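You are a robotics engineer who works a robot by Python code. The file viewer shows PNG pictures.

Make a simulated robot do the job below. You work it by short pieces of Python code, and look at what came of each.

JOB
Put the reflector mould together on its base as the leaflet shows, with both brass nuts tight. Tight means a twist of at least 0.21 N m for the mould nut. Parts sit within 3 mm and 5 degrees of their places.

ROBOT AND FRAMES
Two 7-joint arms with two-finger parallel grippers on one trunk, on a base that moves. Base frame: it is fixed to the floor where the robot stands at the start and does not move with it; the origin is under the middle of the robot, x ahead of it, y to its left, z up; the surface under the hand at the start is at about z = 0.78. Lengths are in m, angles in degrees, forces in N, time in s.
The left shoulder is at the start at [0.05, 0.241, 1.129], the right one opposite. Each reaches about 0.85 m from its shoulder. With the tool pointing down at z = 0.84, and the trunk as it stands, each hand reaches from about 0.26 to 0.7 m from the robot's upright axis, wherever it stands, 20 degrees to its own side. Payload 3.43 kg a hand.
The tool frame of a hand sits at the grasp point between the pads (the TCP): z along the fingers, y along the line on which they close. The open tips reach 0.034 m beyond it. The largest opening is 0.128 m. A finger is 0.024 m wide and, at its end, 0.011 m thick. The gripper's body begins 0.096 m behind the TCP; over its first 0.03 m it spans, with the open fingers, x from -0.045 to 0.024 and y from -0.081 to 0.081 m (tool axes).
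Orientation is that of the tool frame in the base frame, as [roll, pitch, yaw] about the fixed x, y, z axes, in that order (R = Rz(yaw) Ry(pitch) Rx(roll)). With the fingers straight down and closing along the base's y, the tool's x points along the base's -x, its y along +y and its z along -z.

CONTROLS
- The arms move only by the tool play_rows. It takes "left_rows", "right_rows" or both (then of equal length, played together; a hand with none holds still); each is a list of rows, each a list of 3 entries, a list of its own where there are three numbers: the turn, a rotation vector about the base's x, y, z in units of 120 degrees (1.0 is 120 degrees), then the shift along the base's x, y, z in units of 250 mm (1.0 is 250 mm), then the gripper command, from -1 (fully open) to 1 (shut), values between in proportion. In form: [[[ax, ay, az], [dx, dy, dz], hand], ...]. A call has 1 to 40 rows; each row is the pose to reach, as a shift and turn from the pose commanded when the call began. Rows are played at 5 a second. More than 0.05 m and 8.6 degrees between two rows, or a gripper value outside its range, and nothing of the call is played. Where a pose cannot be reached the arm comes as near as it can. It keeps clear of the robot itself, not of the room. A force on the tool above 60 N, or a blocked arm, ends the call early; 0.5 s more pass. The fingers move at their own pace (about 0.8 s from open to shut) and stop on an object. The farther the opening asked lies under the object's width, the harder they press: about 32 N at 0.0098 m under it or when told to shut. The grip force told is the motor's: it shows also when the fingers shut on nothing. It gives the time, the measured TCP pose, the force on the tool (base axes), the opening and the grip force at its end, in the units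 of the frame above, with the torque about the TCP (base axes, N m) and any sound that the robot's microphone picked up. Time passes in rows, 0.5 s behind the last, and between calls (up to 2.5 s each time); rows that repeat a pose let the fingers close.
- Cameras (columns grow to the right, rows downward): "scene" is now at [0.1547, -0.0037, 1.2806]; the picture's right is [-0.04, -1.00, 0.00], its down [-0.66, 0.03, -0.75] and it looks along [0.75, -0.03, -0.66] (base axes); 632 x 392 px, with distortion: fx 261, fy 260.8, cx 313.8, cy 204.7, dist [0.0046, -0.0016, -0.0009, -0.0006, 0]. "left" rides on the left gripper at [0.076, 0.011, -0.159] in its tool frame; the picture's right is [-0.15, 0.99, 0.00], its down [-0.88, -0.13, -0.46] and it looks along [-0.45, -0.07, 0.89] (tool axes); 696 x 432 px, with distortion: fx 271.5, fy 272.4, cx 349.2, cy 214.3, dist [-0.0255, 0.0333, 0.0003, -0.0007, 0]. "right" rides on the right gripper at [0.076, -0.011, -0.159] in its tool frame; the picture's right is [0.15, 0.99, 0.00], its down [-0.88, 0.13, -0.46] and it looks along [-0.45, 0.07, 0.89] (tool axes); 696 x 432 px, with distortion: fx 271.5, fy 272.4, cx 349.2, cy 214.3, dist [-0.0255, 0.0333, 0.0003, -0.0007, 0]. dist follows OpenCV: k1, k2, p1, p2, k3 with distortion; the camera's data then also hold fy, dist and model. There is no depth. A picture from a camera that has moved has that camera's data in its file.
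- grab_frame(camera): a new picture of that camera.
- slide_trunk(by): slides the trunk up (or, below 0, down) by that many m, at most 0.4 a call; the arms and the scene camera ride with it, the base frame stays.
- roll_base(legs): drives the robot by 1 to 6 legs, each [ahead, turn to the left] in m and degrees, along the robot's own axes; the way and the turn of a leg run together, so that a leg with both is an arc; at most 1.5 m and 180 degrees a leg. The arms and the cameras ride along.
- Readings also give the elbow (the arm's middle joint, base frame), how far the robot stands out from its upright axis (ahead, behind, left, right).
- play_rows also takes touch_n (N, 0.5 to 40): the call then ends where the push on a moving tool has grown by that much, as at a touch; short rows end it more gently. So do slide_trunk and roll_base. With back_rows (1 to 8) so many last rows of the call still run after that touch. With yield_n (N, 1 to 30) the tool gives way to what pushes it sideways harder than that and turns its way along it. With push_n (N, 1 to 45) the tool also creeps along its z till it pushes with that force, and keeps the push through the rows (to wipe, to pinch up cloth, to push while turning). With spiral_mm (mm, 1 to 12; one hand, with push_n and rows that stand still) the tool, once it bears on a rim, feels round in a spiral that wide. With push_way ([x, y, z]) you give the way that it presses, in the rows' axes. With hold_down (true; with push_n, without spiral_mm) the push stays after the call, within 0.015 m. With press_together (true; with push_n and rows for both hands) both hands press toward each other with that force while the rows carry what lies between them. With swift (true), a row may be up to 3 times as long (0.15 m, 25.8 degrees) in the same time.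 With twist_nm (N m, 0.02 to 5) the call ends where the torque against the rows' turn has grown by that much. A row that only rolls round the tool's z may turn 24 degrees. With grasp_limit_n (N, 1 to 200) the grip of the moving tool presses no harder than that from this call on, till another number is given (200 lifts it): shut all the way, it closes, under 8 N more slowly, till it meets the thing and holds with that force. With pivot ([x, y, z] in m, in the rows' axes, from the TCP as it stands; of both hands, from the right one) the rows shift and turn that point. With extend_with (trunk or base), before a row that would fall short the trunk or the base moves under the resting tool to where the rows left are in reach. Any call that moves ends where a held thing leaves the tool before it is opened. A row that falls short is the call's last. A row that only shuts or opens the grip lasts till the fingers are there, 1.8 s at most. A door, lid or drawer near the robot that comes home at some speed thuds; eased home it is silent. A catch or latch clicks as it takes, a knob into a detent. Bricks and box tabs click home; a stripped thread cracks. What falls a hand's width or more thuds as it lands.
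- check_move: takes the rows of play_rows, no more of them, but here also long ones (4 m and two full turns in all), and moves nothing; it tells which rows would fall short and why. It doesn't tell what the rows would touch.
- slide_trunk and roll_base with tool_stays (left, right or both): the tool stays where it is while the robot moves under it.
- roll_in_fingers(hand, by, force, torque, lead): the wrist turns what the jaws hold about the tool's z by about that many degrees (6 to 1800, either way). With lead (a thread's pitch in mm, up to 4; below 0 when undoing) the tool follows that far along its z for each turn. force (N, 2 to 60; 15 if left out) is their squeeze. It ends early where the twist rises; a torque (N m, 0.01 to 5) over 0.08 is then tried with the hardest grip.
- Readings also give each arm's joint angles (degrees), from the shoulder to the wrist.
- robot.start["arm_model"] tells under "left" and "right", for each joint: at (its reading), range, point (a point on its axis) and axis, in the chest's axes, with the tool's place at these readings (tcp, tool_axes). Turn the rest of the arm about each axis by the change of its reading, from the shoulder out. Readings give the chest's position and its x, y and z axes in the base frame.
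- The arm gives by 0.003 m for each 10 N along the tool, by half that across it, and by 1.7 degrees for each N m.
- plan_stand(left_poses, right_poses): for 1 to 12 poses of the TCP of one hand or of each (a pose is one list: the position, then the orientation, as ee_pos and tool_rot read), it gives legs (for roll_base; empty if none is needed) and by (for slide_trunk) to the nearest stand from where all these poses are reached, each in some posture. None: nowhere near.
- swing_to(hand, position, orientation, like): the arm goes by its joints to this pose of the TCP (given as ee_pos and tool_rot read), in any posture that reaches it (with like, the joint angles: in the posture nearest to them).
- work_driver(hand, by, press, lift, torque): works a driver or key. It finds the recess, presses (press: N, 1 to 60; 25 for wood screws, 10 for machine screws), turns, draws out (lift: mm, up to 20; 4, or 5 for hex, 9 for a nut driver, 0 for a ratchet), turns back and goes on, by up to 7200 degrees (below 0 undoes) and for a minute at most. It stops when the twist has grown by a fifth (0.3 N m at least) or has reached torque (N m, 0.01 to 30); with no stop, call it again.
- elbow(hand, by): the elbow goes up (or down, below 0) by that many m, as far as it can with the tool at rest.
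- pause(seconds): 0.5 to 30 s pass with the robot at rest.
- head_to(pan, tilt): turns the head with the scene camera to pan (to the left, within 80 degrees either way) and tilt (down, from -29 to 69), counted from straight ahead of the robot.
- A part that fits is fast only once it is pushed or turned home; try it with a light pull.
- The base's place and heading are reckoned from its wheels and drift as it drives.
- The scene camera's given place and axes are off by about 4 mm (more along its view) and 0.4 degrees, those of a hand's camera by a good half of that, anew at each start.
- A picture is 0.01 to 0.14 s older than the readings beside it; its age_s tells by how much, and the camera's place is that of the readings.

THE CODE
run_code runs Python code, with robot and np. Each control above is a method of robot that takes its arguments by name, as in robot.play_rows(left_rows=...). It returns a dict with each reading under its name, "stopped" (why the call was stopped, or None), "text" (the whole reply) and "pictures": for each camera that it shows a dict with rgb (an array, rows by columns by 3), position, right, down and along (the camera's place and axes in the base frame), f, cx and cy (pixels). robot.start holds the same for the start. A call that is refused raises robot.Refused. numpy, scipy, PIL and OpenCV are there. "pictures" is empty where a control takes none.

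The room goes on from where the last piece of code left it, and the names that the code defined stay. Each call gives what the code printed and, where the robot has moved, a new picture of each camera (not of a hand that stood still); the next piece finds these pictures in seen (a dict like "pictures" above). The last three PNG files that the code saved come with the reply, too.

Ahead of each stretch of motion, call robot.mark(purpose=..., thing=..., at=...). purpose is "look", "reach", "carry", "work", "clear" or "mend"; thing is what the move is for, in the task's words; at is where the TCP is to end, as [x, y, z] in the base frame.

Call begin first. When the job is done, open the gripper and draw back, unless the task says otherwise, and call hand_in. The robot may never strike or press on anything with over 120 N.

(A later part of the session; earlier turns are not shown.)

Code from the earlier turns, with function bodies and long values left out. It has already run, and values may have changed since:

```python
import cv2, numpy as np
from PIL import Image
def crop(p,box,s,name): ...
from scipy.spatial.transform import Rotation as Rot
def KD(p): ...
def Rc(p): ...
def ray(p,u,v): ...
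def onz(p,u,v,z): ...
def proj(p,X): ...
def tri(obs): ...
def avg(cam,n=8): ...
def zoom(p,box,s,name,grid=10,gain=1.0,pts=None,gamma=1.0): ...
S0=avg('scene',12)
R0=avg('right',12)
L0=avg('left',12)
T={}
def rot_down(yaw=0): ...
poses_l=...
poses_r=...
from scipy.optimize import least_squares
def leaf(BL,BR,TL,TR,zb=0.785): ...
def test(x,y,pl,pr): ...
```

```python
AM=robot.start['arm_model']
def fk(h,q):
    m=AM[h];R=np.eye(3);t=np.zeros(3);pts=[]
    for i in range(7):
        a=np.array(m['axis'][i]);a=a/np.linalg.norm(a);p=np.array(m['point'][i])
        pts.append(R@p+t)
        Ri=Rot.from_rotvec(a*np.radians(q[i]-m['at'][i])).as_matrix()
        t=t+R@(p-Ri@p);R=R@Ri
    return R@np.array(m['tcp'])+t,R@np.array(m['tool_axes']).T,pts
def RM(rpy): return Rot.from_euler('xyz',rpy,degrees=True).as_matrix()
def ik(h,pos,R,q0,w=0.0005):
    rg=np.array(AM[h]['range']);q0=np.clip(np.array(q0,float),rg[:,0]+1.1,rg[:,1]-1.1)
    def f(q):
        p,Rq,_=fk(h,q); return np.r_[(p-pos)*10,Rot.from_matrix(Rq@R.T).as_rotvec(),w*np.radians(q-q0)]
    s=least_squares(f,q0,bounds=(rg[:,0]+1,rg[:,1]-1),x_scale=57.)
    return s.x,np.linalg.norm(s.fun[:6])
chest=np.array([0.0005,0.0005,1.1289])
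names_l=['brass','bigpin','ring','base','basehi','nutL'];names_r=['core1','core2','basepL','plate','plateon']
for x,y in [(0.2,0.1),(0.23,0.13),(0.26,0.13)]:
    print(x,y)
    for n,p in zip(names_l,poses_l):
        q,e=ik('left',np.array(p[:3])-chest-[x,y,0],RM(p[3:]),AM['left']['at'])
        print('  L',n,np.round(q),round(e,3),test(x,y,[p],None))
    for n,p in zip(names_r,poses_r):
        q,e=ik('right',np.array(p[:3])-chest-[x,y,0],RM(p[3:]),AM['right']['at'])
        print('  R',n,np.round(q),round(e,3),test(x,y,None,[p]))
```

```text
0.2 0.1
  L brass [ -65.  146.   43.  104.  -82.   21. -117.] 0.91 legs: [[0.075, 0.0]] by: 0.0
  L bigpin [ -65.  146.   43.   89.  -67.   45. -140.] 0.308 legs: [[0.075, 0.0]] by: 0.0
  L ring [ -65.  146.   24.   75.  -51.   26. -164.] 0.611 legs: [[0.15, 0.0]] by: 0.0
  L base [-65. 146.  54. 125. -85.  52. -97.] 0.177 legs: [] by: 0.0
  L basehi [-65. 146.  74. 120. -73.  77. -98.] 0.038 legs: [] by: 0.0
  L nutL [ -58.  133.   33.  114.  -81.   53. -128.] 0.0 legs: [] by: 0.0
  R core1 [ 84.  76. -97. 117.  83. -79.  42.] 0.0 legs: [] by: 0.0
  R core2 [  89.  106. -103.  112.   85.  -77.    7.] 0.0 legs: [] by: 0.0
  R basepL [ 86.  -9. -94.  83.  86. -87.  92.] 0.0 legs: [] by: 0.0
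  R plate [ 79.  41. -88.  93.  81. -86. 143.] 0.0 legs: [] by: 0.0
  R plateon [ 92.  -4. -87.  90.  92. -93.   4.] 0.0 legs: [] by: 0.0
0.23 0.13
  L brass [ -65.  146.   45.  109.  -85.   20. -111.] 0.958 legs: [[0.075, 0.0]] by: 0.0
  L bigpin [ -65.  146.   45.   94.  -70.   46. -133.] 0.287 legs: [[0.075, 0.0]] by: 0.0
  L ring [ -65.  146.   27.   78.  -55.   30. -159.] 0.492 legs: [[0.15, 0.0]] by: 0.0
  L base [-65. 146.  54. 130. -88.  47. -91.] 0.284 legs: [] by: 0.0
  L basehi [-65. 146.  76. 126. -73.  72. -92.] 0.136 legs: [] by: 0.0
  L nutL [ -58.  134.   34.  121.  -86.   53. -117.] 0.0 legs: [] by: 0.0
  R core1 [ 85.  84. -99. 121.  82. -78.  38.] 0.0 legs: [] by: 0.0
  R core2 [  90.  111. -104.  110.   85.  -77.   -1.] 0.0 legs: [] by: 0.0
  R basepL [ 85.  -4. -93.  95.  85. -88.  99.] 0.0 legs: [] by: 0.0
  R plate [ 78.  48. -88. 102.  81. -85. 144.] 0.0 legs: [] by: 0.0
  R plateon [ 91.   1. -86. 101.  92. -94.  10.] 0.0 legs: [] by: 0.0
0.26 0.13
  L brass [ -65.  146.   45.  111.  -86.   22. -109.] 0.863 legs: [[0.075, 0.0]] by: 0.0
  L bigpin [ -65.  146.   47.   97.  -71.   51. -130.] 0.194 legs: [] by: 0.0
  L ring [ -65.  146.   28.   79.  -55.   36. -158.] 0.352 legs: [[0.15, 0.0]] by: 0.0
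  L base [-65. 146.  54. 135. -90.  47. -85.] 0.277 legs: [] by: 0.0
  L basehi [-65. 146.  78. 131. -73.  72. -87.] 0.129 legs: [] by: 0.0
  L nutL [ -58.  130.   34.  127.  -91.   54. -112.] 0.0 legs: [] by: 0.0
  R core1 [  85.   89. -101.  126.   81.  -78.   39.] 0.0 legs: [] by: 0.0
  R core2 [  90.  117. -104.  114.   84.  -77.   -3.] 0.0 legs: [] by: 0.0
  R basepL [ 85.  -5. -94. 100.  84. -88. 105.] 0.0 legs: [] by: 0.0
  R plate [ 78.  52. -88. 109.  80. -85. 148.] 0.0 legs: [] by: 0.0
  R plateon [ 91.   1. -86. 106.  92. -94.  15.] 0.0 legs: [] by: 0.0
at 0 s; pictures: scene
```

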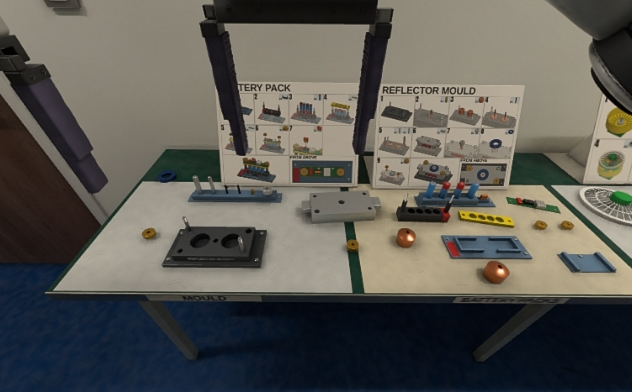

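```python
for x,y in [(0.2,0.1),(0.24,0.1),(0.27,0.1),(0.27,0.05)]:
    print(x,y)
    for n,p in zip(names_l,poses_l):
      for seed in ([85,50,-90,90,85,-85,60],[85,50,-90,90,-95,85,-120]):
        q,e=ik('left',np.array(p[:3])-chest-[x,y,0],RM(p[3:]),seed)
        print('  L',n,np.round(q),round(e,3),np.round(fk('left',q)[2][3]+chest,2),end='')
      print()
def rows_to(cur_p,cur_R,way,grip):
    return [[list(Rot.from_matrix(R@cur_R.T).as_rotvec()/np.radians(120)),list((np.array(p)-cur_p)/0.25),grip] for p,R in way]
cp=np.array(robot.start['left_ee_pos']);cR=RM(robot.start['left_tool_rot'])
for tgt in [(0.52,0.05,0.83),(0.62,0.34,0.815),(0.31,0.1,0.85)]:
    print(robot.check_move(left_rows=rows_to(cp,cR,[(tgt,cR)],-1))['text'])
```

```text
0.2 0.1
  L brass [ 83.   9. -91.  59.  85. -85.  50.] 0.0 [0.36 0.27 1.09]  L brass [  83.    9.  -91.   59.  -95.   85. -130.] 0.0 [0.36 0.27 1.09]
  L bigpin [ 85.  30. -90.  68.  87. -86.  39.] 0.0 [0.33 0.38 1.11]  L bigpin [  85.   30.  -90.   68.  -93.   86. -142.] 0.0 [0.33 0.38 1.11]
  L ring [ 82.  13. -89.   7.  89. -78.  -5.] 0.096 [0.35 0.29 1.09]  L ring [  83.   22.  -95.   27.  -90.   75. -171.] 0.144 [0.34 0.34 1.09]
  L base [ 84.  34. -92. 119.  83. -88.  86.] 0.0 [0.32 0.4  1.1 ]  L base [ 84.  34. -92. 119. -97.  88. -94.] 0.0 [0.32 0.4  1.1 ]
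  L basehi [ 96.  34. -85. 119.  98. -95.  86.] 0.0 [0.32 0.4  1.16]  L basehi [ 96.  34. -85. 119. -82.  95. -94.] 0.0 [0.32 0.4  1.16]
  L nutL [ 81.  62. -94. 114.  81. -81.  53.] 0.0 [0.21 0.51 1.1 ]  L nutL [  81.   62.  -94.  114.  -99.   81. -127.] 0.0 [0.21 0.51 1.1 ]
0.24 0.1
  L brass [ 83.  14. -91.  73.  85. -85.  59.] 0.0 [0.35 0.3  1.09]  L brass [  83.   14.  -91.   73.  -95.   85. -121.] 0.0 [0.35 0.3  1.09]
  L bigpin [ 85.  36. -90.  82.  87. -86.  46.] 0.0 [0.31 0.41 1.11]  L bigpin [  85.   36.  -90.   82.  -93.   86. -134.] 0.0 [0.31 0.41 1.11]
  L ring [ 82.  26. -89.  33.  88. -83.   7.] 0.0 [0.34 0.36 1.09]  L ring [  83.   27.  -92.   36.  -90.   81. -171.] 0.016 [0.33 0.37 1.09]
  L base [ 83.  34. -92. 127.  82. -89.  93.] 0.0 [0.32 0.4  1.1 ]  L base [ 83.  34. -92. 127. -98.  89. -87.] 0.0 [0.32 0.4  1.1 ]
  L basehi [ 97.  34. -85. 127. 100. -94.  93.] 0.0 [0.32 0.4  1.16]  L basehi [ 97.  34. -85. 127. -80.  94. -87.] 0.0 [0.32 0.4  1.16]
  L nutL [ 80.  67. -94. 122.  79. -81.  57.] 0.0 [0.19 0.52 1.1 ]  L nutL [  80.   67.  -94.  122. -101.   81. -123.] 0.0 [0.19 0.52 1.1 ]
0.27 0.1
  L brass [ 83.  17. -92.  82.  84. -85.  65.] 0.0 [0.35 0.32 1.09]  L brass [  83.   17.  -92.   82.  -96.   85. -115.] 0.0 [0.35 0.32 1.09]
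  L bigpin [ 85.  40. -90.  91.  86. -86.  51.] 0.0 [0.3  0.43 1.11]  L bigpin [  85.   40.  -90.   90.  -94.   86. -129.] 0.0 [0.3  0.43 1.11]
  L ring [ 82.  36. -89.  51.  87. -82.  16.] 0.0 [0.31 0.41 1.09]  L ring [  82.   36.  -89.   51.  -93.   82. -164.] 0.0 [0.31 0.41 1.09]
  L base [ 82.  34. -92. 133.  81. -89.  99.] 0.0 [0.32 0.4  1.09]  L base [ 82.  34. -92. 133. -99.  89. -81.] 0.0 [0.32 0.4  1.09]
  L basehi [ 98.  34. -85. 132. 102. -92.  99.] 0.0 [0.32 0.4  1.17]  L basehi [ 98.  34. -85. 132. -78.  93. -81.] 0.0 [0.32 0.4  1.17]
  L nutL [ 79.  71. -95. 129.  78. -80.  59.] 0.0 [0.17 0.53 1.1 ]  L nutL [  79.   71.  -95.  129. -102.   81. -121.] 0.0 [0.17 0.53 1.1 ]
0.27 0.05
  L brass [ 83.  25. -92.  87.  84. -85.  62.] 0.0 [0.34 0.36 1.09]  L brass [  83.   25.  -92.   87.  -96.   85. -118.] 0.0 [0.34 0.36 1.09]
  L bigpin [ 85.  47. -90.  91.  86. -86.  44.] 0.0 [0.28 0.45 1.11]  L bigpin [  85.   47.  -90.   91.  -94.   86. -136.] 0.0 [0.28 0.45 1.11]
  L ring [ 82.  37. -89.  45.  88. -82.   8.] 0.0 [0.31 0.41 1.09]  L ring [  83.   38.  -92.   46.  -90.   81. -171.] 0.01 [0.31 0.42 1.1 ]
  L base [ 82.  46. -92. 137.  80. -89.  92.] 0.0 [0.28 0.45 1.1 ]  L base [  82.   46.  -92.  137. -100.   89.  -88.] 0.0 [0.28 0.45 1.1 ]
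  L basehi [ 98.  46. -84. 137. 102. -94.  92.] 0.0 [0.28 0.45 1.16]  L basehi [ 98.  46. -84. 137. -78.  94. -88.] 0.0 [0.28 0.45 1.16]
  L nutL [ 80.  79. -95. 126.  79. -79.  49.] 0.0 [0.13 0.54 1.11]  L nutL [  80.   79.  -95.  126. -101.   79. -131.] 0.0 [0.13 0.54 1.11]
left hand would fall short: row 1 (row 1: joint 1, 2 at its end (1 is at the shoulder); short by 0.167 m and 0.0 degrees; another posture of the arm reaches the last pose; with extend_with the robot looks for a place from which the rows are in reach)
left hand would fall short: row 1 (row 1: joint 1, 2 at its end (1 is at the shoulder); short by 0.081 m and 0.0 degrees; another posture of the arm reaches the last pose; with extend_with the robot looks for a place from which the rows are in reach)
left hand would fall short: row 1 (row 1: joint 1, 2 at its end (1 is at the shoulder); short by 0.033 m and 0.0 degrees; another posture of the arm reaches the last pose; with extend_with the robot looks for a place from which the rows are in reach)
at 0 s; pictures: scene
```

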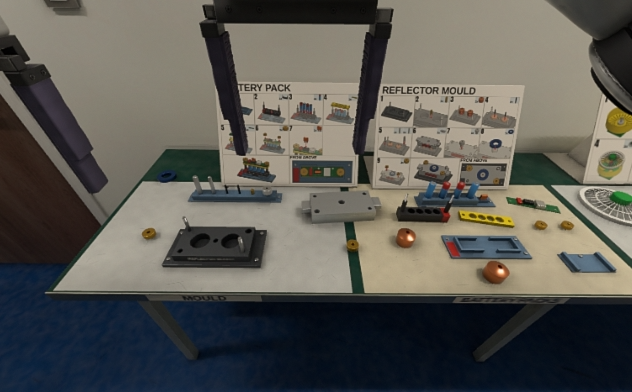

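```python
robot.mark(purpose='look',thing='mould base and table edge',at=[0.4136,0.3099,1.122])
r=robot.head_to(pan=0,tilt=62)
print(r['text'])
S1=avg('scene',8)
print({a:b for a,b in S1.items() if a not in('rgb','flt')})
zoom(S1,(0,0,632,392),2,'a.png',grid=50)
```

```text
clock: 1.2
left_ee_pos: [0.4136, 0.3099, 1.122]
left_tool_rot: [-180.0, 0.0, -179.9]
left_force: [0.5, 0.8, -0.7]
left_wrist_torque: [0.01, 0.01, 0.0]
left_width: 0.128
left_grip_force: 0.0
left_joint angles: [-24.2, 133.1, 42.1, 96.7, -50.4, 93.9, -147.2]
left_elbow: [0.1529, 0.4589, 1.3274]
right_ee_pos: [0.4402, 0.0007, 1.1542]
right_tool_rot: [-180.0, 0.1, -179.9]
right_force: [-0.4, 0.1, -0.3]
right_wrist_torque: [0.0, 0.01, -0.03]
right_width: 0.1281
right_grip_force: 0.0
right_joint angles: [113.4, 4.5, -73.0, 67.9, 106.2, -115.2, 70.6]
right_elbow: [0.334, -0.2492, 1.2602]
trunk travel left (down, up): [-0.3, 0.101]
robot x, y, heading: [-0.0041, -0.0009, 0.1]
stands out: [0.485, 0.28, 0.533, 0.315]
chest position: [0.0005, 0.0005, 1.1289]
chest axes: [[1.0, 0.0, 0.0], [0.0, 1.0, 0.0], [0.0, 0.0, 1.0]]
head pan, tilt: [-0.1, 61.9]
{'position': array([ 0.135 , -0.0001,  1.2538]), 'right': array([-0.002, -1.   ,  0.   ]), 'down': array([-0.8821,  0.0017, -0.4711]), 'along': array([ 0.4711, -0.0009, -0.8821]), 'f': 261.0, 'cx': 313.8, 'cy': 204.7, 'fy': 260.8, 'dist': array([ 0.0046, -0.0016, -0.0009, -0.0006,  0.    ]), 'model': 'radial', 'age_s': 0.032}
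at 1 s; pictures: scene, a.png
```

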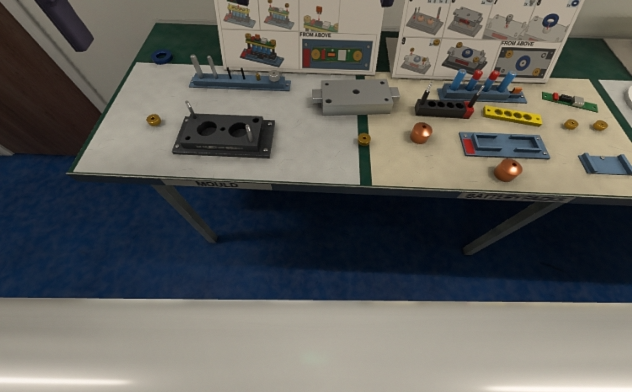

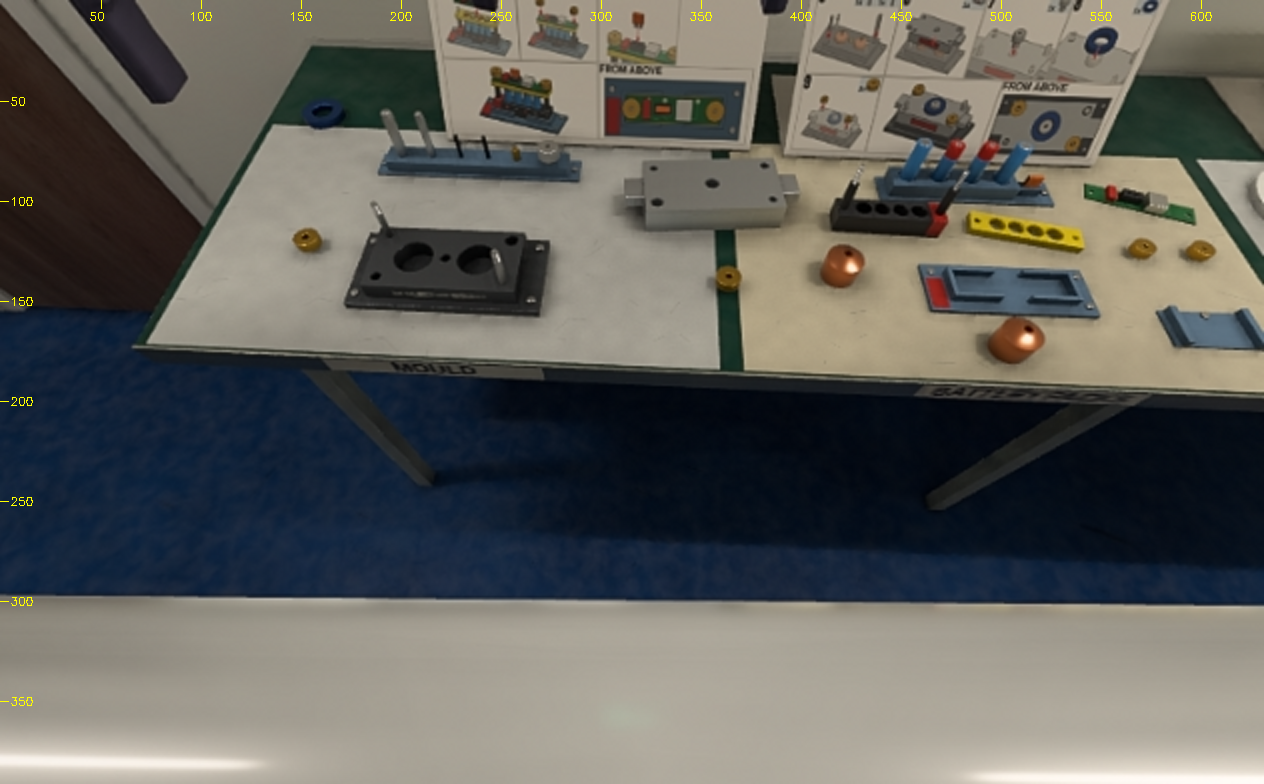

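```python
robot.mark(purpose='reach',thing='reflector mould parts',at=[0.655,0.40,1.122])
r=robot.roll_base(legs=[[0.131,41.0],[0.131,-41.0]])
print(r['text'])
S2=avg('scene',10);L2=avg('left',10);R2=avg('right',10)
st=r
zoom(S2,(0,0,632,392),2,'a.png',grid=50)
```

```text
clock: 5.8
left_ee_pos: [0.6546, 0.4059, 1.1223]
left_tool_rot: [180.0, 0.0, -179.4]
left_force: [-0.1, 0.4, 0.3]
left_wrist_torque: [-0.02, 0.0, 0.01]
left_width: 0.128
left_grip_force: 0.0
left_joint angles: [-24.2, 133.1, 42.1, 96.7, -50.4, 93.9, -147.2]
left_elbow: [0.3921, 0.5529, 1.3267]
right_ee_pos: [0.6847, 0.097, 1.1546]
right_tool_rot: [179.9, 0.1, -179.4]
right_force: [-0.7, -0.3, -0.1]
right_wrist_torque: [0.02, 0.01, 0.02]
right_width: 0.1281
right_grip_force: 0.1
right_joint angles: [113.4, 4.4, -72.9, 67.7, 106.1, -115.3, 70.5]
right_elbow: [0.5766, -0.1467, 1.2596]
trunk travel left (down, up): [-0.3, 0.101]
robot x, y, heading: [0.2453, 0.0924, 0.6]
stands out: [0.486, 0.28, 0.533, 0.315]
chest position: [0.2433, 0.0918, 1.129]
chest axes: [[0.9999, 0.0101, 0.0], [-0.0101, 0.9999, 0.0], [0.0, 0.0, 1.0]]
head pan, tilt: [-0.1, 61.9]
at 6 s; pictures: scene, right, left, a.png
```

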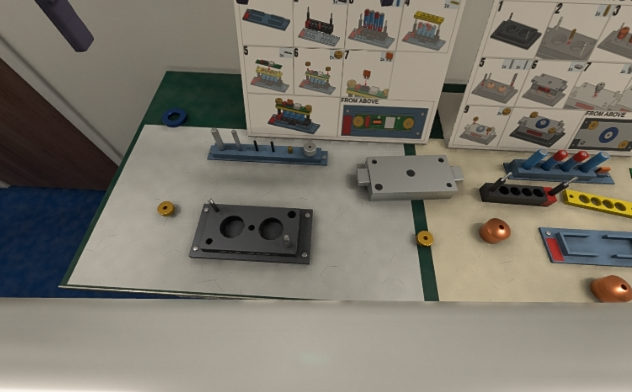

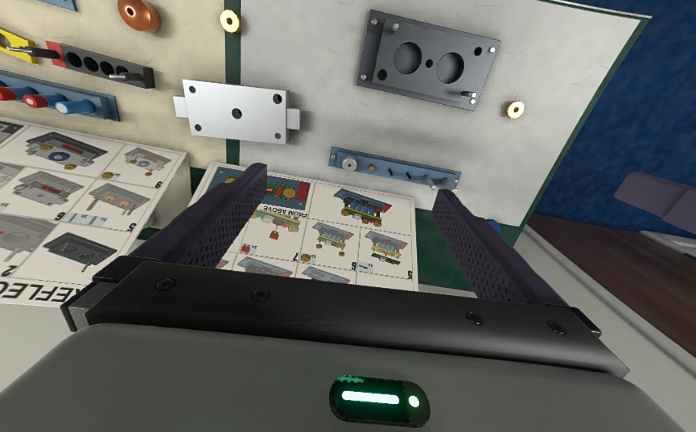

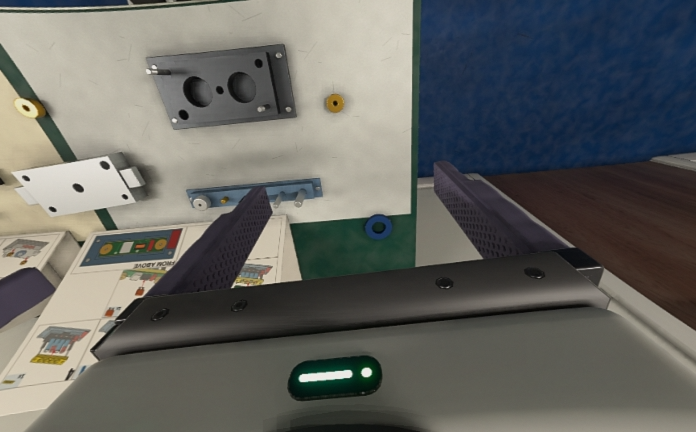

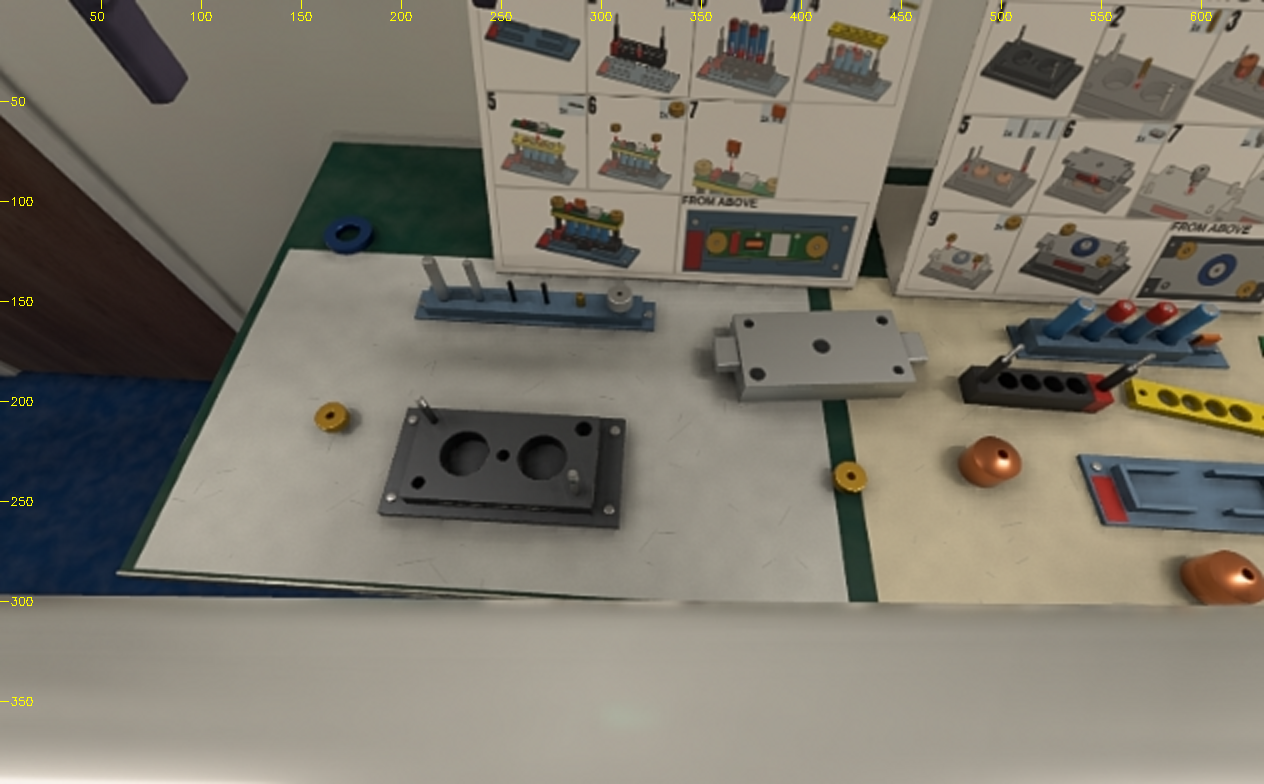

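```python
a=zoom(R2,(0,110,200,320),6,None,grid=0); Image.fromarray(a[::-1,::-1]).save('a.png')
zoom(R2,(320,0,540,200),6,'b.png',gamma=0.8)
zoom(L2,(135,35,405,250),5,'c.png',gamma=0.8)
```

```text
at 6 s; pictures: a.png, b.png, c.png
```

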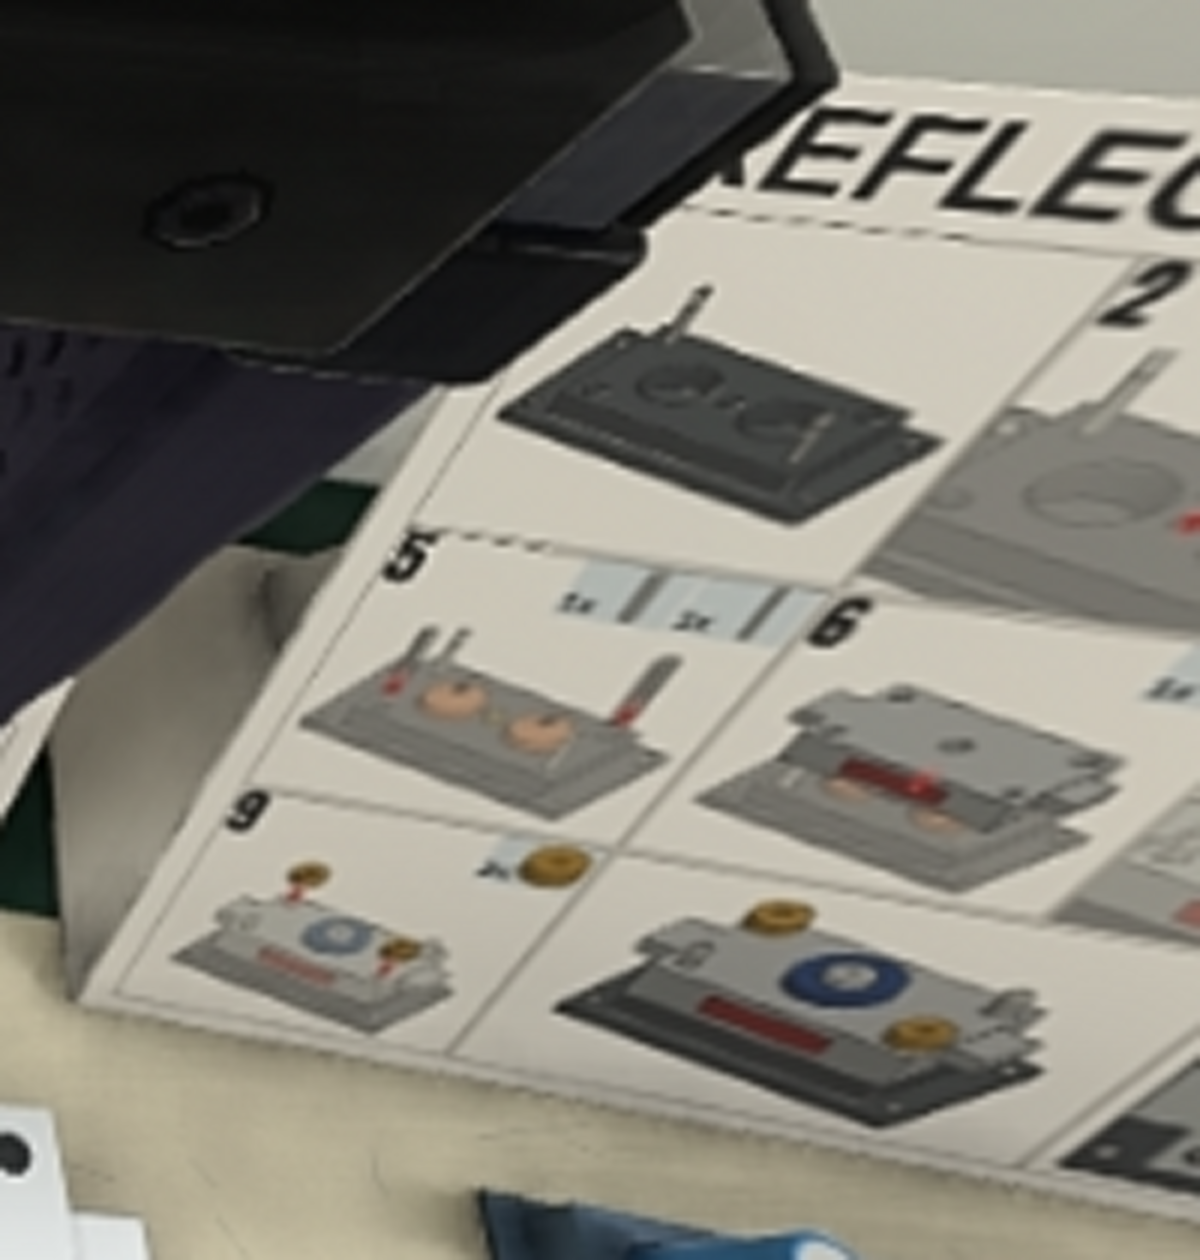

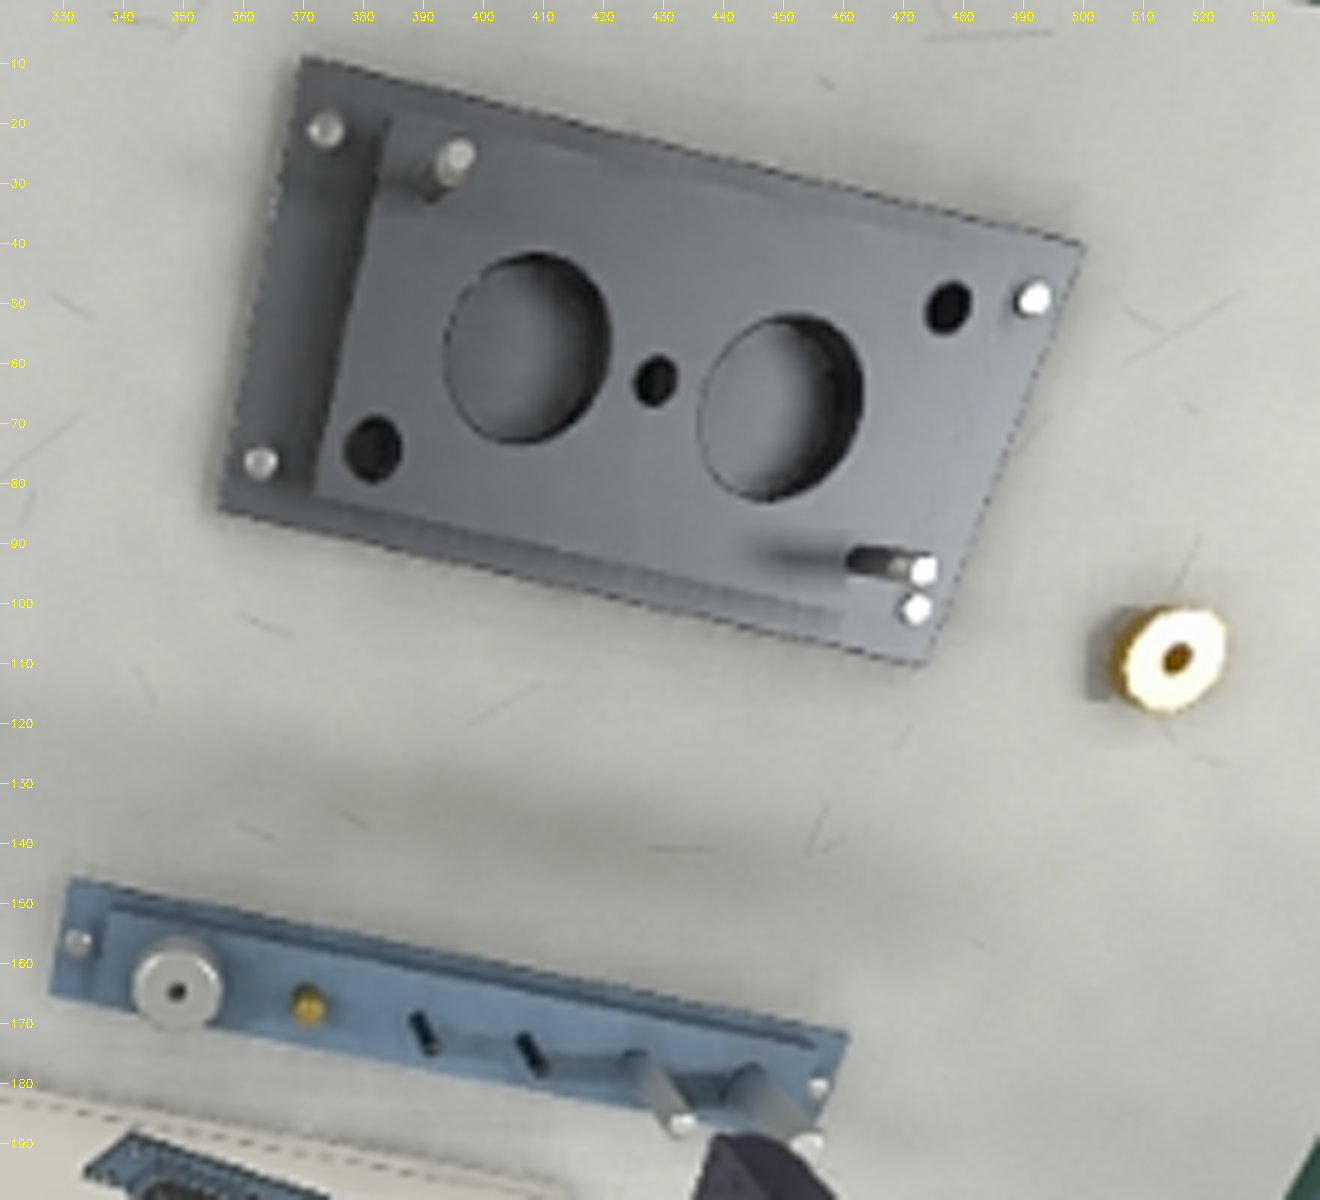

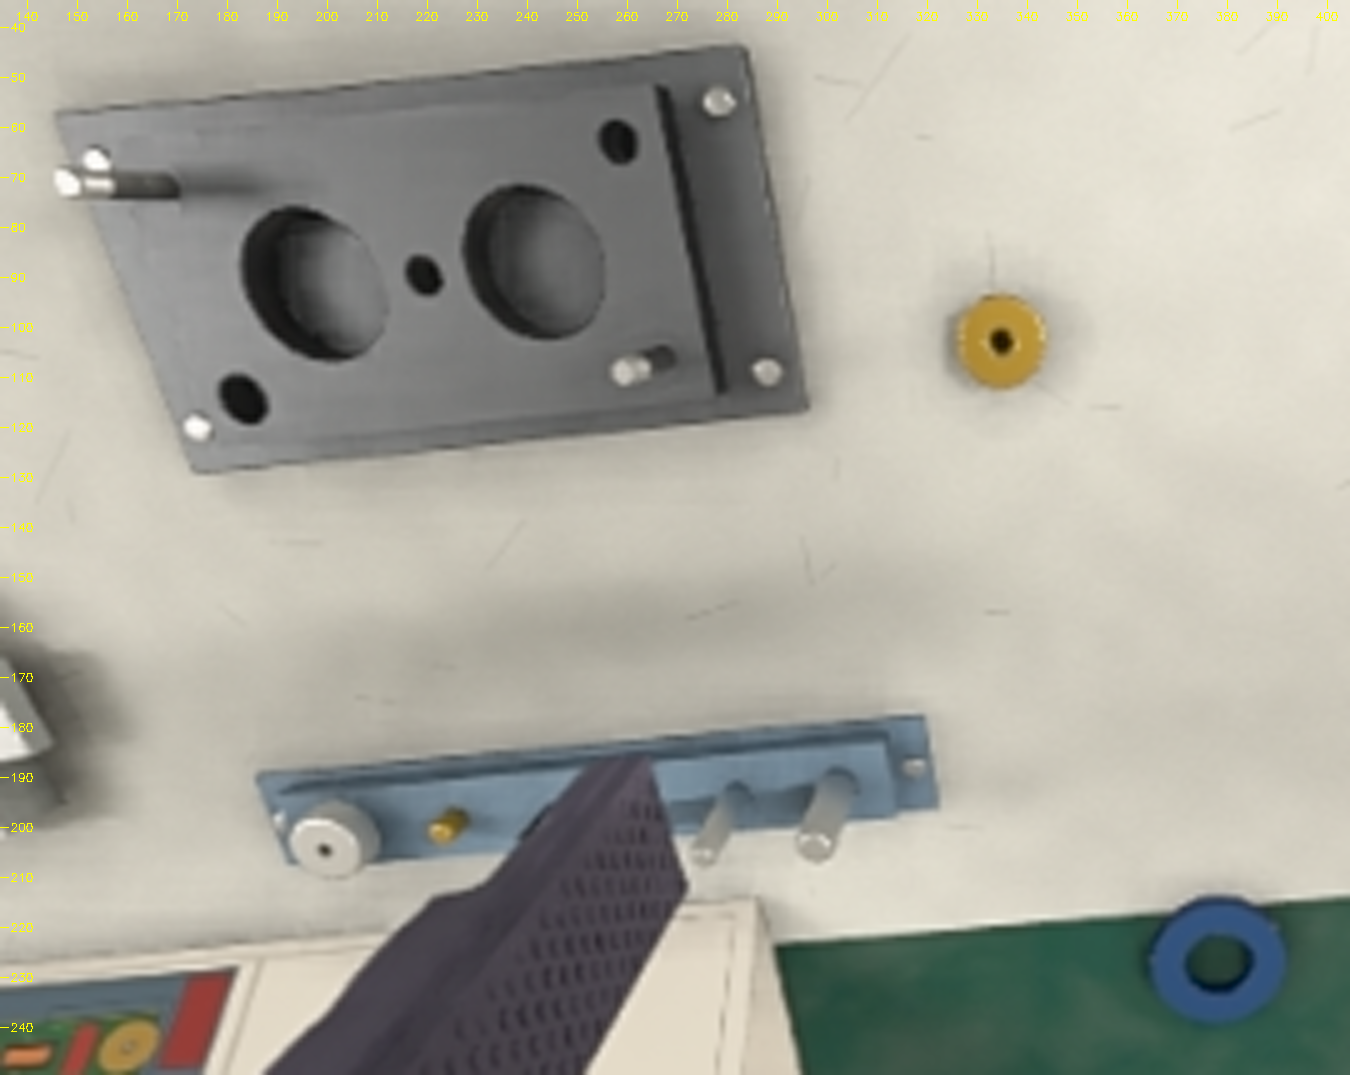

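```python
zoom(S2,(150,100,335,270),7,'a.png',gamma=0.7)
zoom(S2,(445,0,632,160),7,'b.png',grid=0,gain=1.3)
zoom(S2,(345,145,525,260),7,'c.png',gamma=0.8)
```

```text
at 6 s; pictures: a.png, b.png, c.png
```

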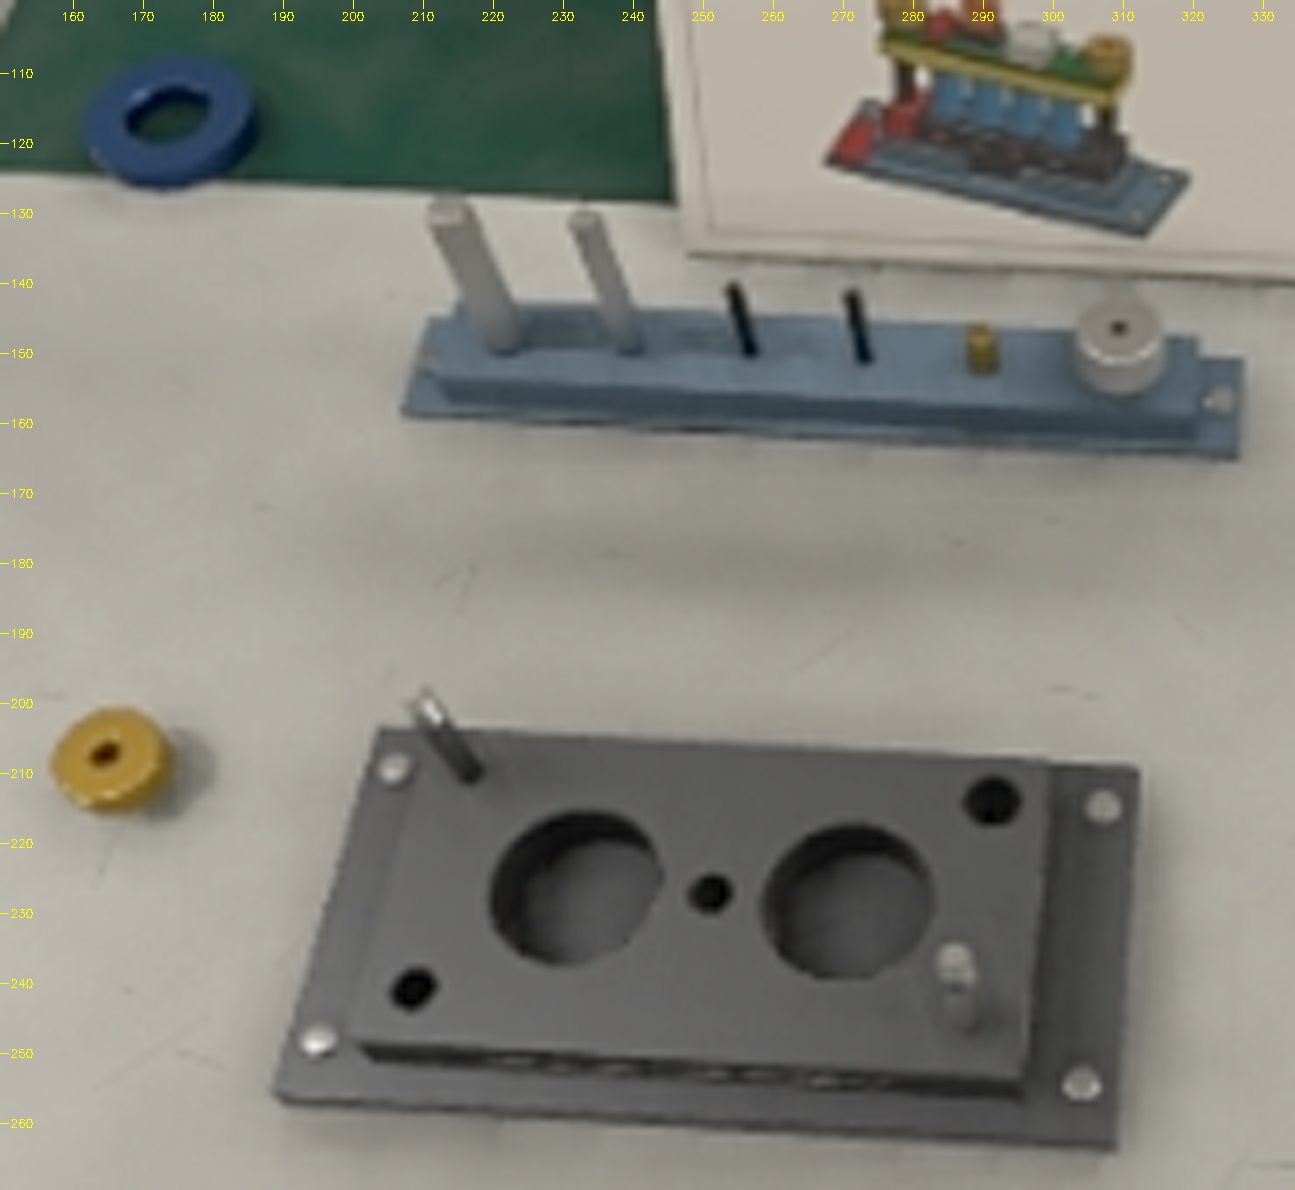

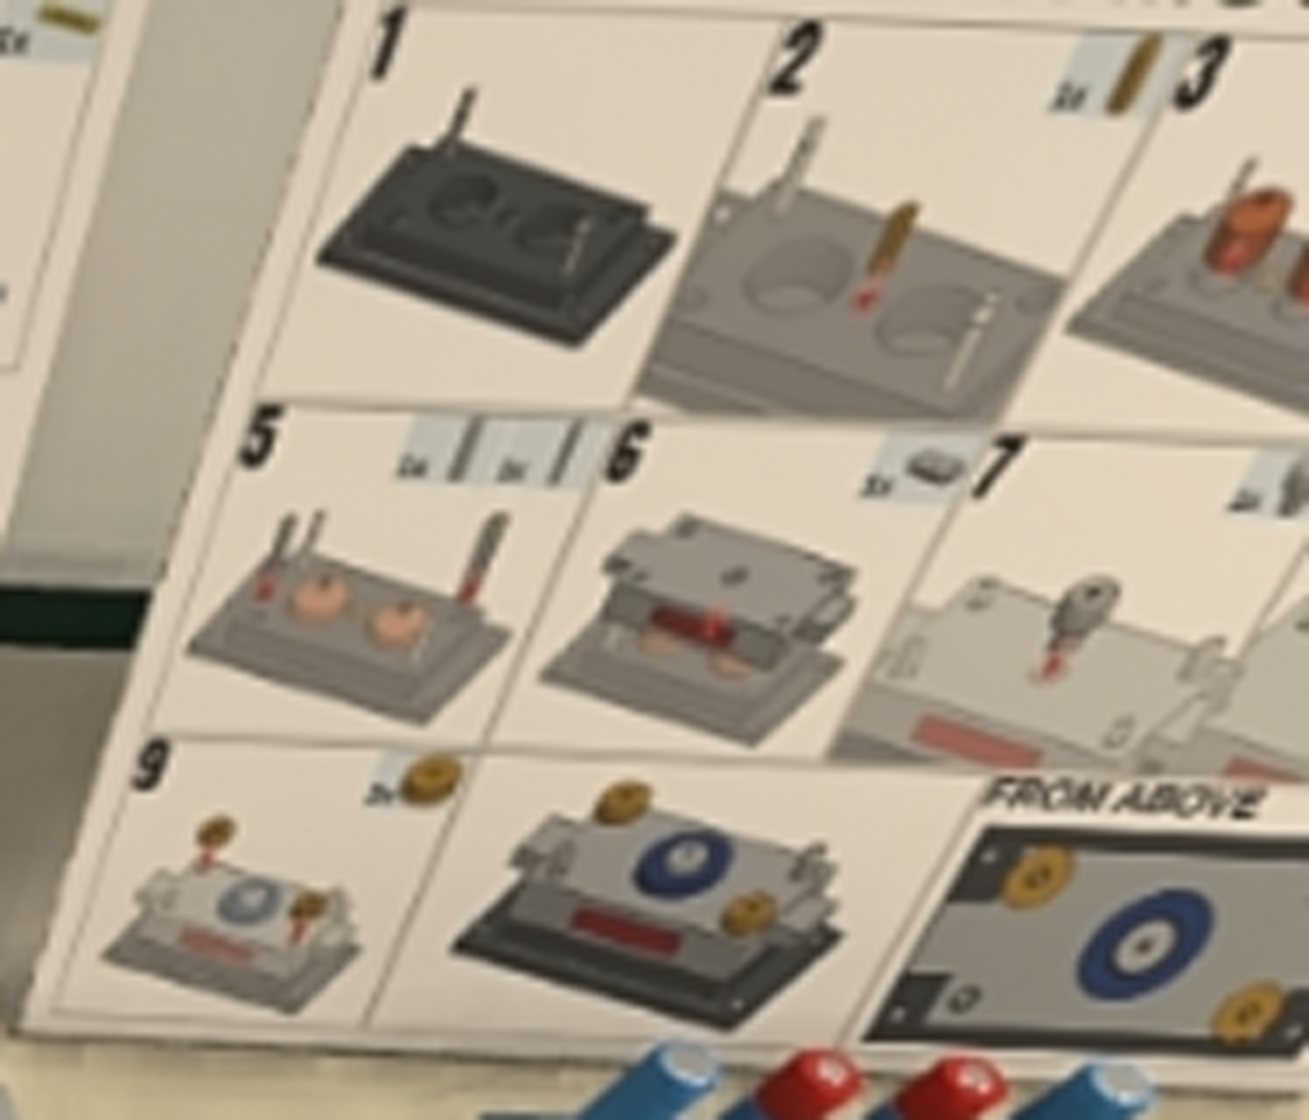

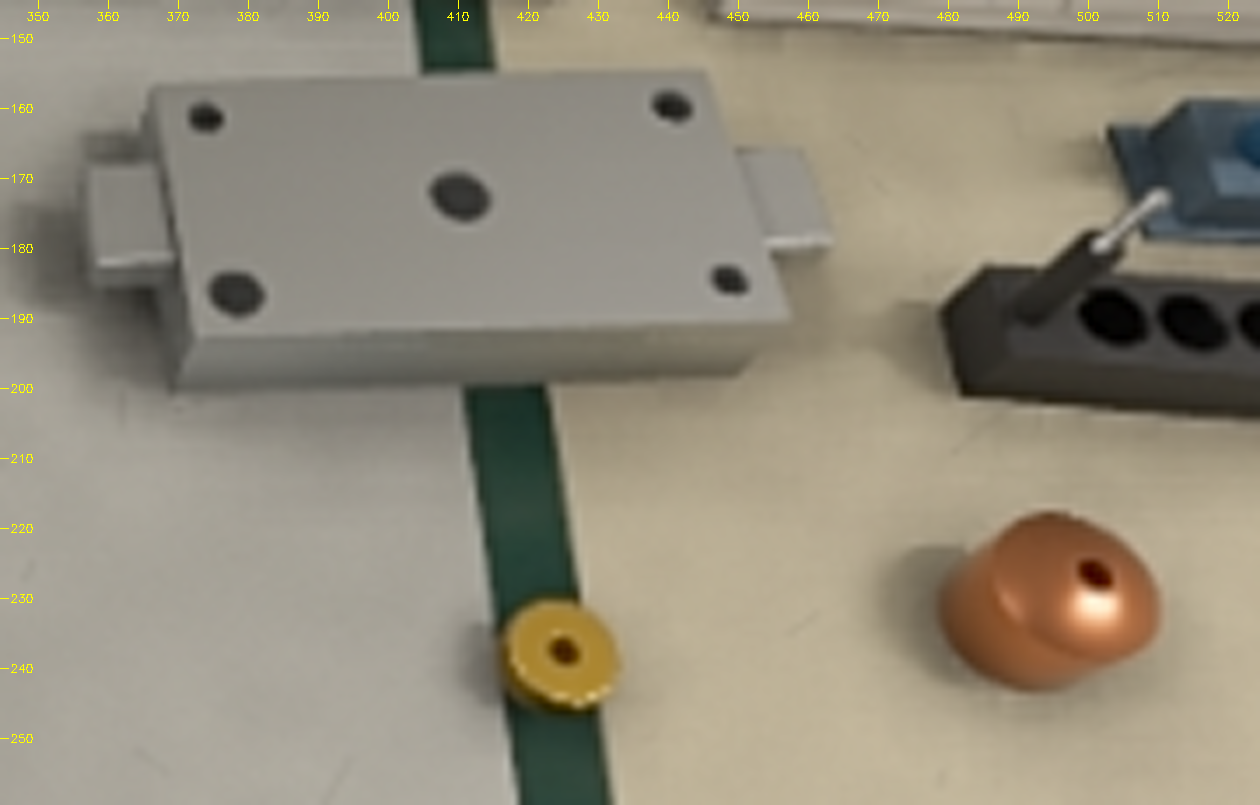

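```python
from scipy.ndimage import map_coordinates, gaussian_filter1d
def backz(p,uv,z):
    K,D=KD(p); x=cv2.undistortPoints(np.array(uv,float).reshape(-1,1,2),K,D)[:,0]
    d=np.c_[x,np.ones(len(x))]@Rc(p).T; o=np.array(p['position'])
    return o+d*((z-o[2])/d[:,2])[:,None]
def chan(p,ch):
    f=p['flt'] if 'flt' in p else p['rgb'].astype(float)
    if ch=='g': return f.mean(2)
    return f@np.array(ch,float)
def fitcirc(p,X,r,pol=1,ch='g',win=2.5,n=48,ang=None,fixr=False,iters=3):
    # pol=+1: brighter outside; -1: darker outside; 0 either
    g=chan(p,ch);X=np.array(X,float).copy()
    th=np.linspace(0,2*np.pi,n,endpoint=False) if ang is None else np.radians(np.linspace(ang[0],ang[1],n))
    for it in range(iters):
        c=lambda t:proj(p,X+r*np.c_[np.cos(t),np.sin(t),0*t])
        uv=c(th);tg=c(th+.01)-c(th-.01);nr=np.c_[tg[:,1],-tg[:,0]];nr/=np.linalg.norm(nr,axis=1)[:,None]
        nr*=np.sign(((uv-proj(p,X))*nr).sum(1))[:,None]
        w=win if it==0 else min(win,1.5)
        s=np.arange(-w-1,w+1.01,0.1)
        Q=uv[:,None]+nr[:,None]*s[None,:,None]
        pr=map_coordinates(g,[Q[...,1],Q[...,0]],order=3,mode='nearest')
        d=gaussian_filter1d(pr,4,axis=1,order=1,mode='nearest');d=np.abs(d) if pol==0 else d*pol
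        d[:,np.abs(s)>w]=-1e9
        i=d.argmax(1);wt=np.maximum(d.max(1),0)
        E=uv+nr*s[i][:,None];W=backz(p,E,X[2]);ww=np.minimum(wt/(np.median(wt)+1e-9),1)
        sc=np.linalg.norm(X-p['position'])/p['f']
        if fixr: f=lambda x:(np.hypot(W[:,0]-x[0],W[:,1]-x[1])-r)*ww/sc; x0=X[:2]
        else: f=lambda x:(np.hypot(W[:,0]-x[0],W[:,1]-x[1])-x[2])*ww/sc; x0=[X[0],X[1],r]
        so=least_squares(f,x0,loss='soft_l1',f_scale=0.2,x_scale=1e-3);X[:2]=so.x[:2]
        if not fixr: r=so.x[2]
    return dict(X=X,r=r,uv=proj(p,X)[0],rms=float(np.sqrt(np.mean(so.fun**2))),E=E)
VIEWS={}  # name -> (cam, stand, picture)
OBS={}    # (view, point) -> (u,v,sigma)
for n,c,s,p in [('S0','scene',0,S0),('L0','left',0,L0),('R0','right',0,R0),('S1','scene',0,S1),('S2','scene',1,S2),('L2','left',1,L2),('R2','right',1,R2)]: VIEWS[n]=(c,s,p)
RAD=dict(hFL=.0048,hC=.0046,hBR=.0066,pL=.0205,pR=.0205,uFL=.007,uBL=.0045,uFR=.0045,uBR=.005,uC=.008,nutL=.003,nutR=.003,bush=.002,core1=.003,core2=.003)
ZZ=dict(hFL=.81,hC=.81,hBR=.81,pL=.81,pR=.81,uFL=.815,uBL=.815,uFR=.815,uBR=.815,uC=.815,nutL=.795,nutR=.795,bush=.82,core1=.815,core2=.815)
def addc(v,n,u,w,sig=0.2,**k):
    p=VIEWS[v][2];f=fitcirc(p,onz(p,u,w,ZZ[n]),RAD[n],win=1.5,**k)
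    OBS[(v,n)]=(*f['uv'],sig);print(v,n,np.round(f['uv']-[u,w],1),round(f['r']*2000,1),round(f['rms'],2),end=' | ')
for v,d in dict(S0=dict(hFL=(179.5,250.3),hC=(215.2,240.1),hBR=(248,230.4),uFL=(316.4,210.7),uBL=(314.2,195.6),uC=(341.2,201.6),uFR=(369.3,207.7),uBR=(363.7,193.1)),
  L0=dict(hFL=(342.5,197.3),hC=(308.3,215),hBR=(276.5,231.7),nutL=(399.3,220)),
  R0=dict(hFL=(479.5,196.1),hBR=(403.5,211.5),uFL=(319,228.4),uBL=(317.8,252.5),uC=(285.5,238.2),uFR=(251.7,223.1),uBR=(253.7,247.5),nutR=(283.7,176),nutL=(510.5,230),core1=(211.8,178)),
  S2=dict(hFL=(208.6,240.8),hC=(251,227.2),hBR=(291.2,214),uFL=(378.3,186.6),uBL=(374,161.3),uC=(410.3,172.6),uFR=(448.8,184.5),uBR=(440.5,159.7),nutR=(425.2,237.6),nutL=(164.5,207.2),core1=(501,226.5),bush=(309.4,146.4)),
  R2=dict(hFL=(477.6,50.6),hC=(428.7,63),hBR=(381.8,74.4),nutL=(515.8,109.2),bush=(349,164.7),uFL=(278,98.5),uBL=(277,134),uC=(237,113.5),uFR=(191,90),uBR=(198,127.5),nutR=(229.5,21),core1=(130.5,11.5)),
  L2=dict(hFL=(258.2,62.8),hC=(219.4,89.6),hBR=(183.3,114.4),nutL=(334.9,103),bush=(199.5,204.5),uFL=(105,166),uBL=(119,196),uC=(78.5,188),uFR=(29.5,178),uBR=(50,209.5),nutR=(27.5,108))).items():
    for n,(u,w) in d.items(): addc(v,n,u,w)
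    print()
```

```text
S0 hFL [0.1 0.2] 10.7 0.08 | S0 hC [0.  0.1] 10.8 0.11 | S0 hBR [ 0.1 -0.8] 19.2 0.76 | S0 uFL [0.1 0.1] 13.8 0.11 | S0 uBL [-0.   0.2] 8.5 0.08 | S0 uC [-0.1  0.1] 16.1 0.14 | S0 uFR [0.1 0.2] 9.5 0.08 | S0 uBR [0.2 0.2] 9.7 0.07 | 
L0 hFL [-0.   0.2] 11.2 0.07 | L0 hC [0.1 0.2] 11.1 0.07 | L0 hBR [0.1 0.3] 15.1 0.1 | L0 nutL [0.1 0.1] 7.6 0.08 | 
R0 hFL [0.1 0.3] 11.7 0.08 | R0 hBR [0.1 0.3] 15.4 0.1 | R0 uFL [-0.1  0.1] 15.2 0.06 | R0 uBL [0.  0.1] 10.1 0.09 | R0 uC [ 0.1 -0. ] 17.3 0.07 | R0 uFR [0.  0.1] 10.3 0.1 | R0 uBR [0.1 0.1] 10.9 0.06 | R0 nutR [-0.   0.1] 8.0 0.11 | R0 nutL [0.2 0.1] 7.3 0.11 | R0 core1 [ 0.  -0.1] 8.7 0.11 | 
S2 hFL [0. 0.] 11.6 0.1 | S2 hC [0.1 0. ] 11.5 0.1 | S2 hBR [0.1 0. ] 15.4 0.09 | S2 uFL [-0.  -0.1] 15.3 0.1 | S2 uBL [-0.1  0.1] 10.3 0.07 | S2 uC [-0.  0.] 17.0 0.1 | S2 uFR [-0.   0.1] 9.9 0.1 | S2 uBR [0.  0.1] 11.3 0.09 | S2 nutR [-0.1 -0. ] 7.9 0.06 | S2 nutL [0.1 0.1] 7.9 0.07 | S2 core1 [0.  0.3] 8.7 0.08 | S2 bush [-0. -0.] 4.9 0.06 | 
R2 hFL [-0.   0.3] 12.2 0.05 | R2 hC [0.1 0.1] 12.1 0.07 | R2 hBR [-0.   0.1] 16.3 0.12 | R2 nutL [-0.1  0.1] 8.5 0.07 | R2 bush [0.  0.2] 5.5 0.07 | R2 uFL [-1.1 -0. ] 15.6 0.09 | R2 uBL [0.4 1.5] 10.9 0.07 | R2 uC [-0.6 -0.3] 17.4 0.07 | R2 uFR [ 0.9 -0.9] 10.7 0.06 | R2 uBR [-0.4 -0.3] 11.5 0.1 | R2 nutR [-0.5 -0.2] 8.6 0.08 | R2 core1 [-0.7 -0.4] 8.3 0.06 | 
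L2 hFL [0.  0.2] 12.0 0.05 | L2 hC [-0.1  0.1] 11.7 0.08 | L2 hBR [-0.1  0. ] 15.7 0.06 | L2 nutL [-0.1 -0.2] 7.6 0.1 | L2 bush [0.  0.1] 4.5 0.03 | L2 uFL [-0.5 -1.1] 15.4 0.09 | L2 uBL [-1.2 -0.4] 6.3 0.47 | L2 uC [-0.6 -0.4] 16.9 0.07 | L2 uFR [-3.9 -0.1] 10.1 0.08 | L2 uBR [ 2.2 -0.5] 11.2 0.05 | L2 nutR [-1.9 -0.3] 8.5 0.08 |
at 6 s; pictures: none, as the robot has not moved
```

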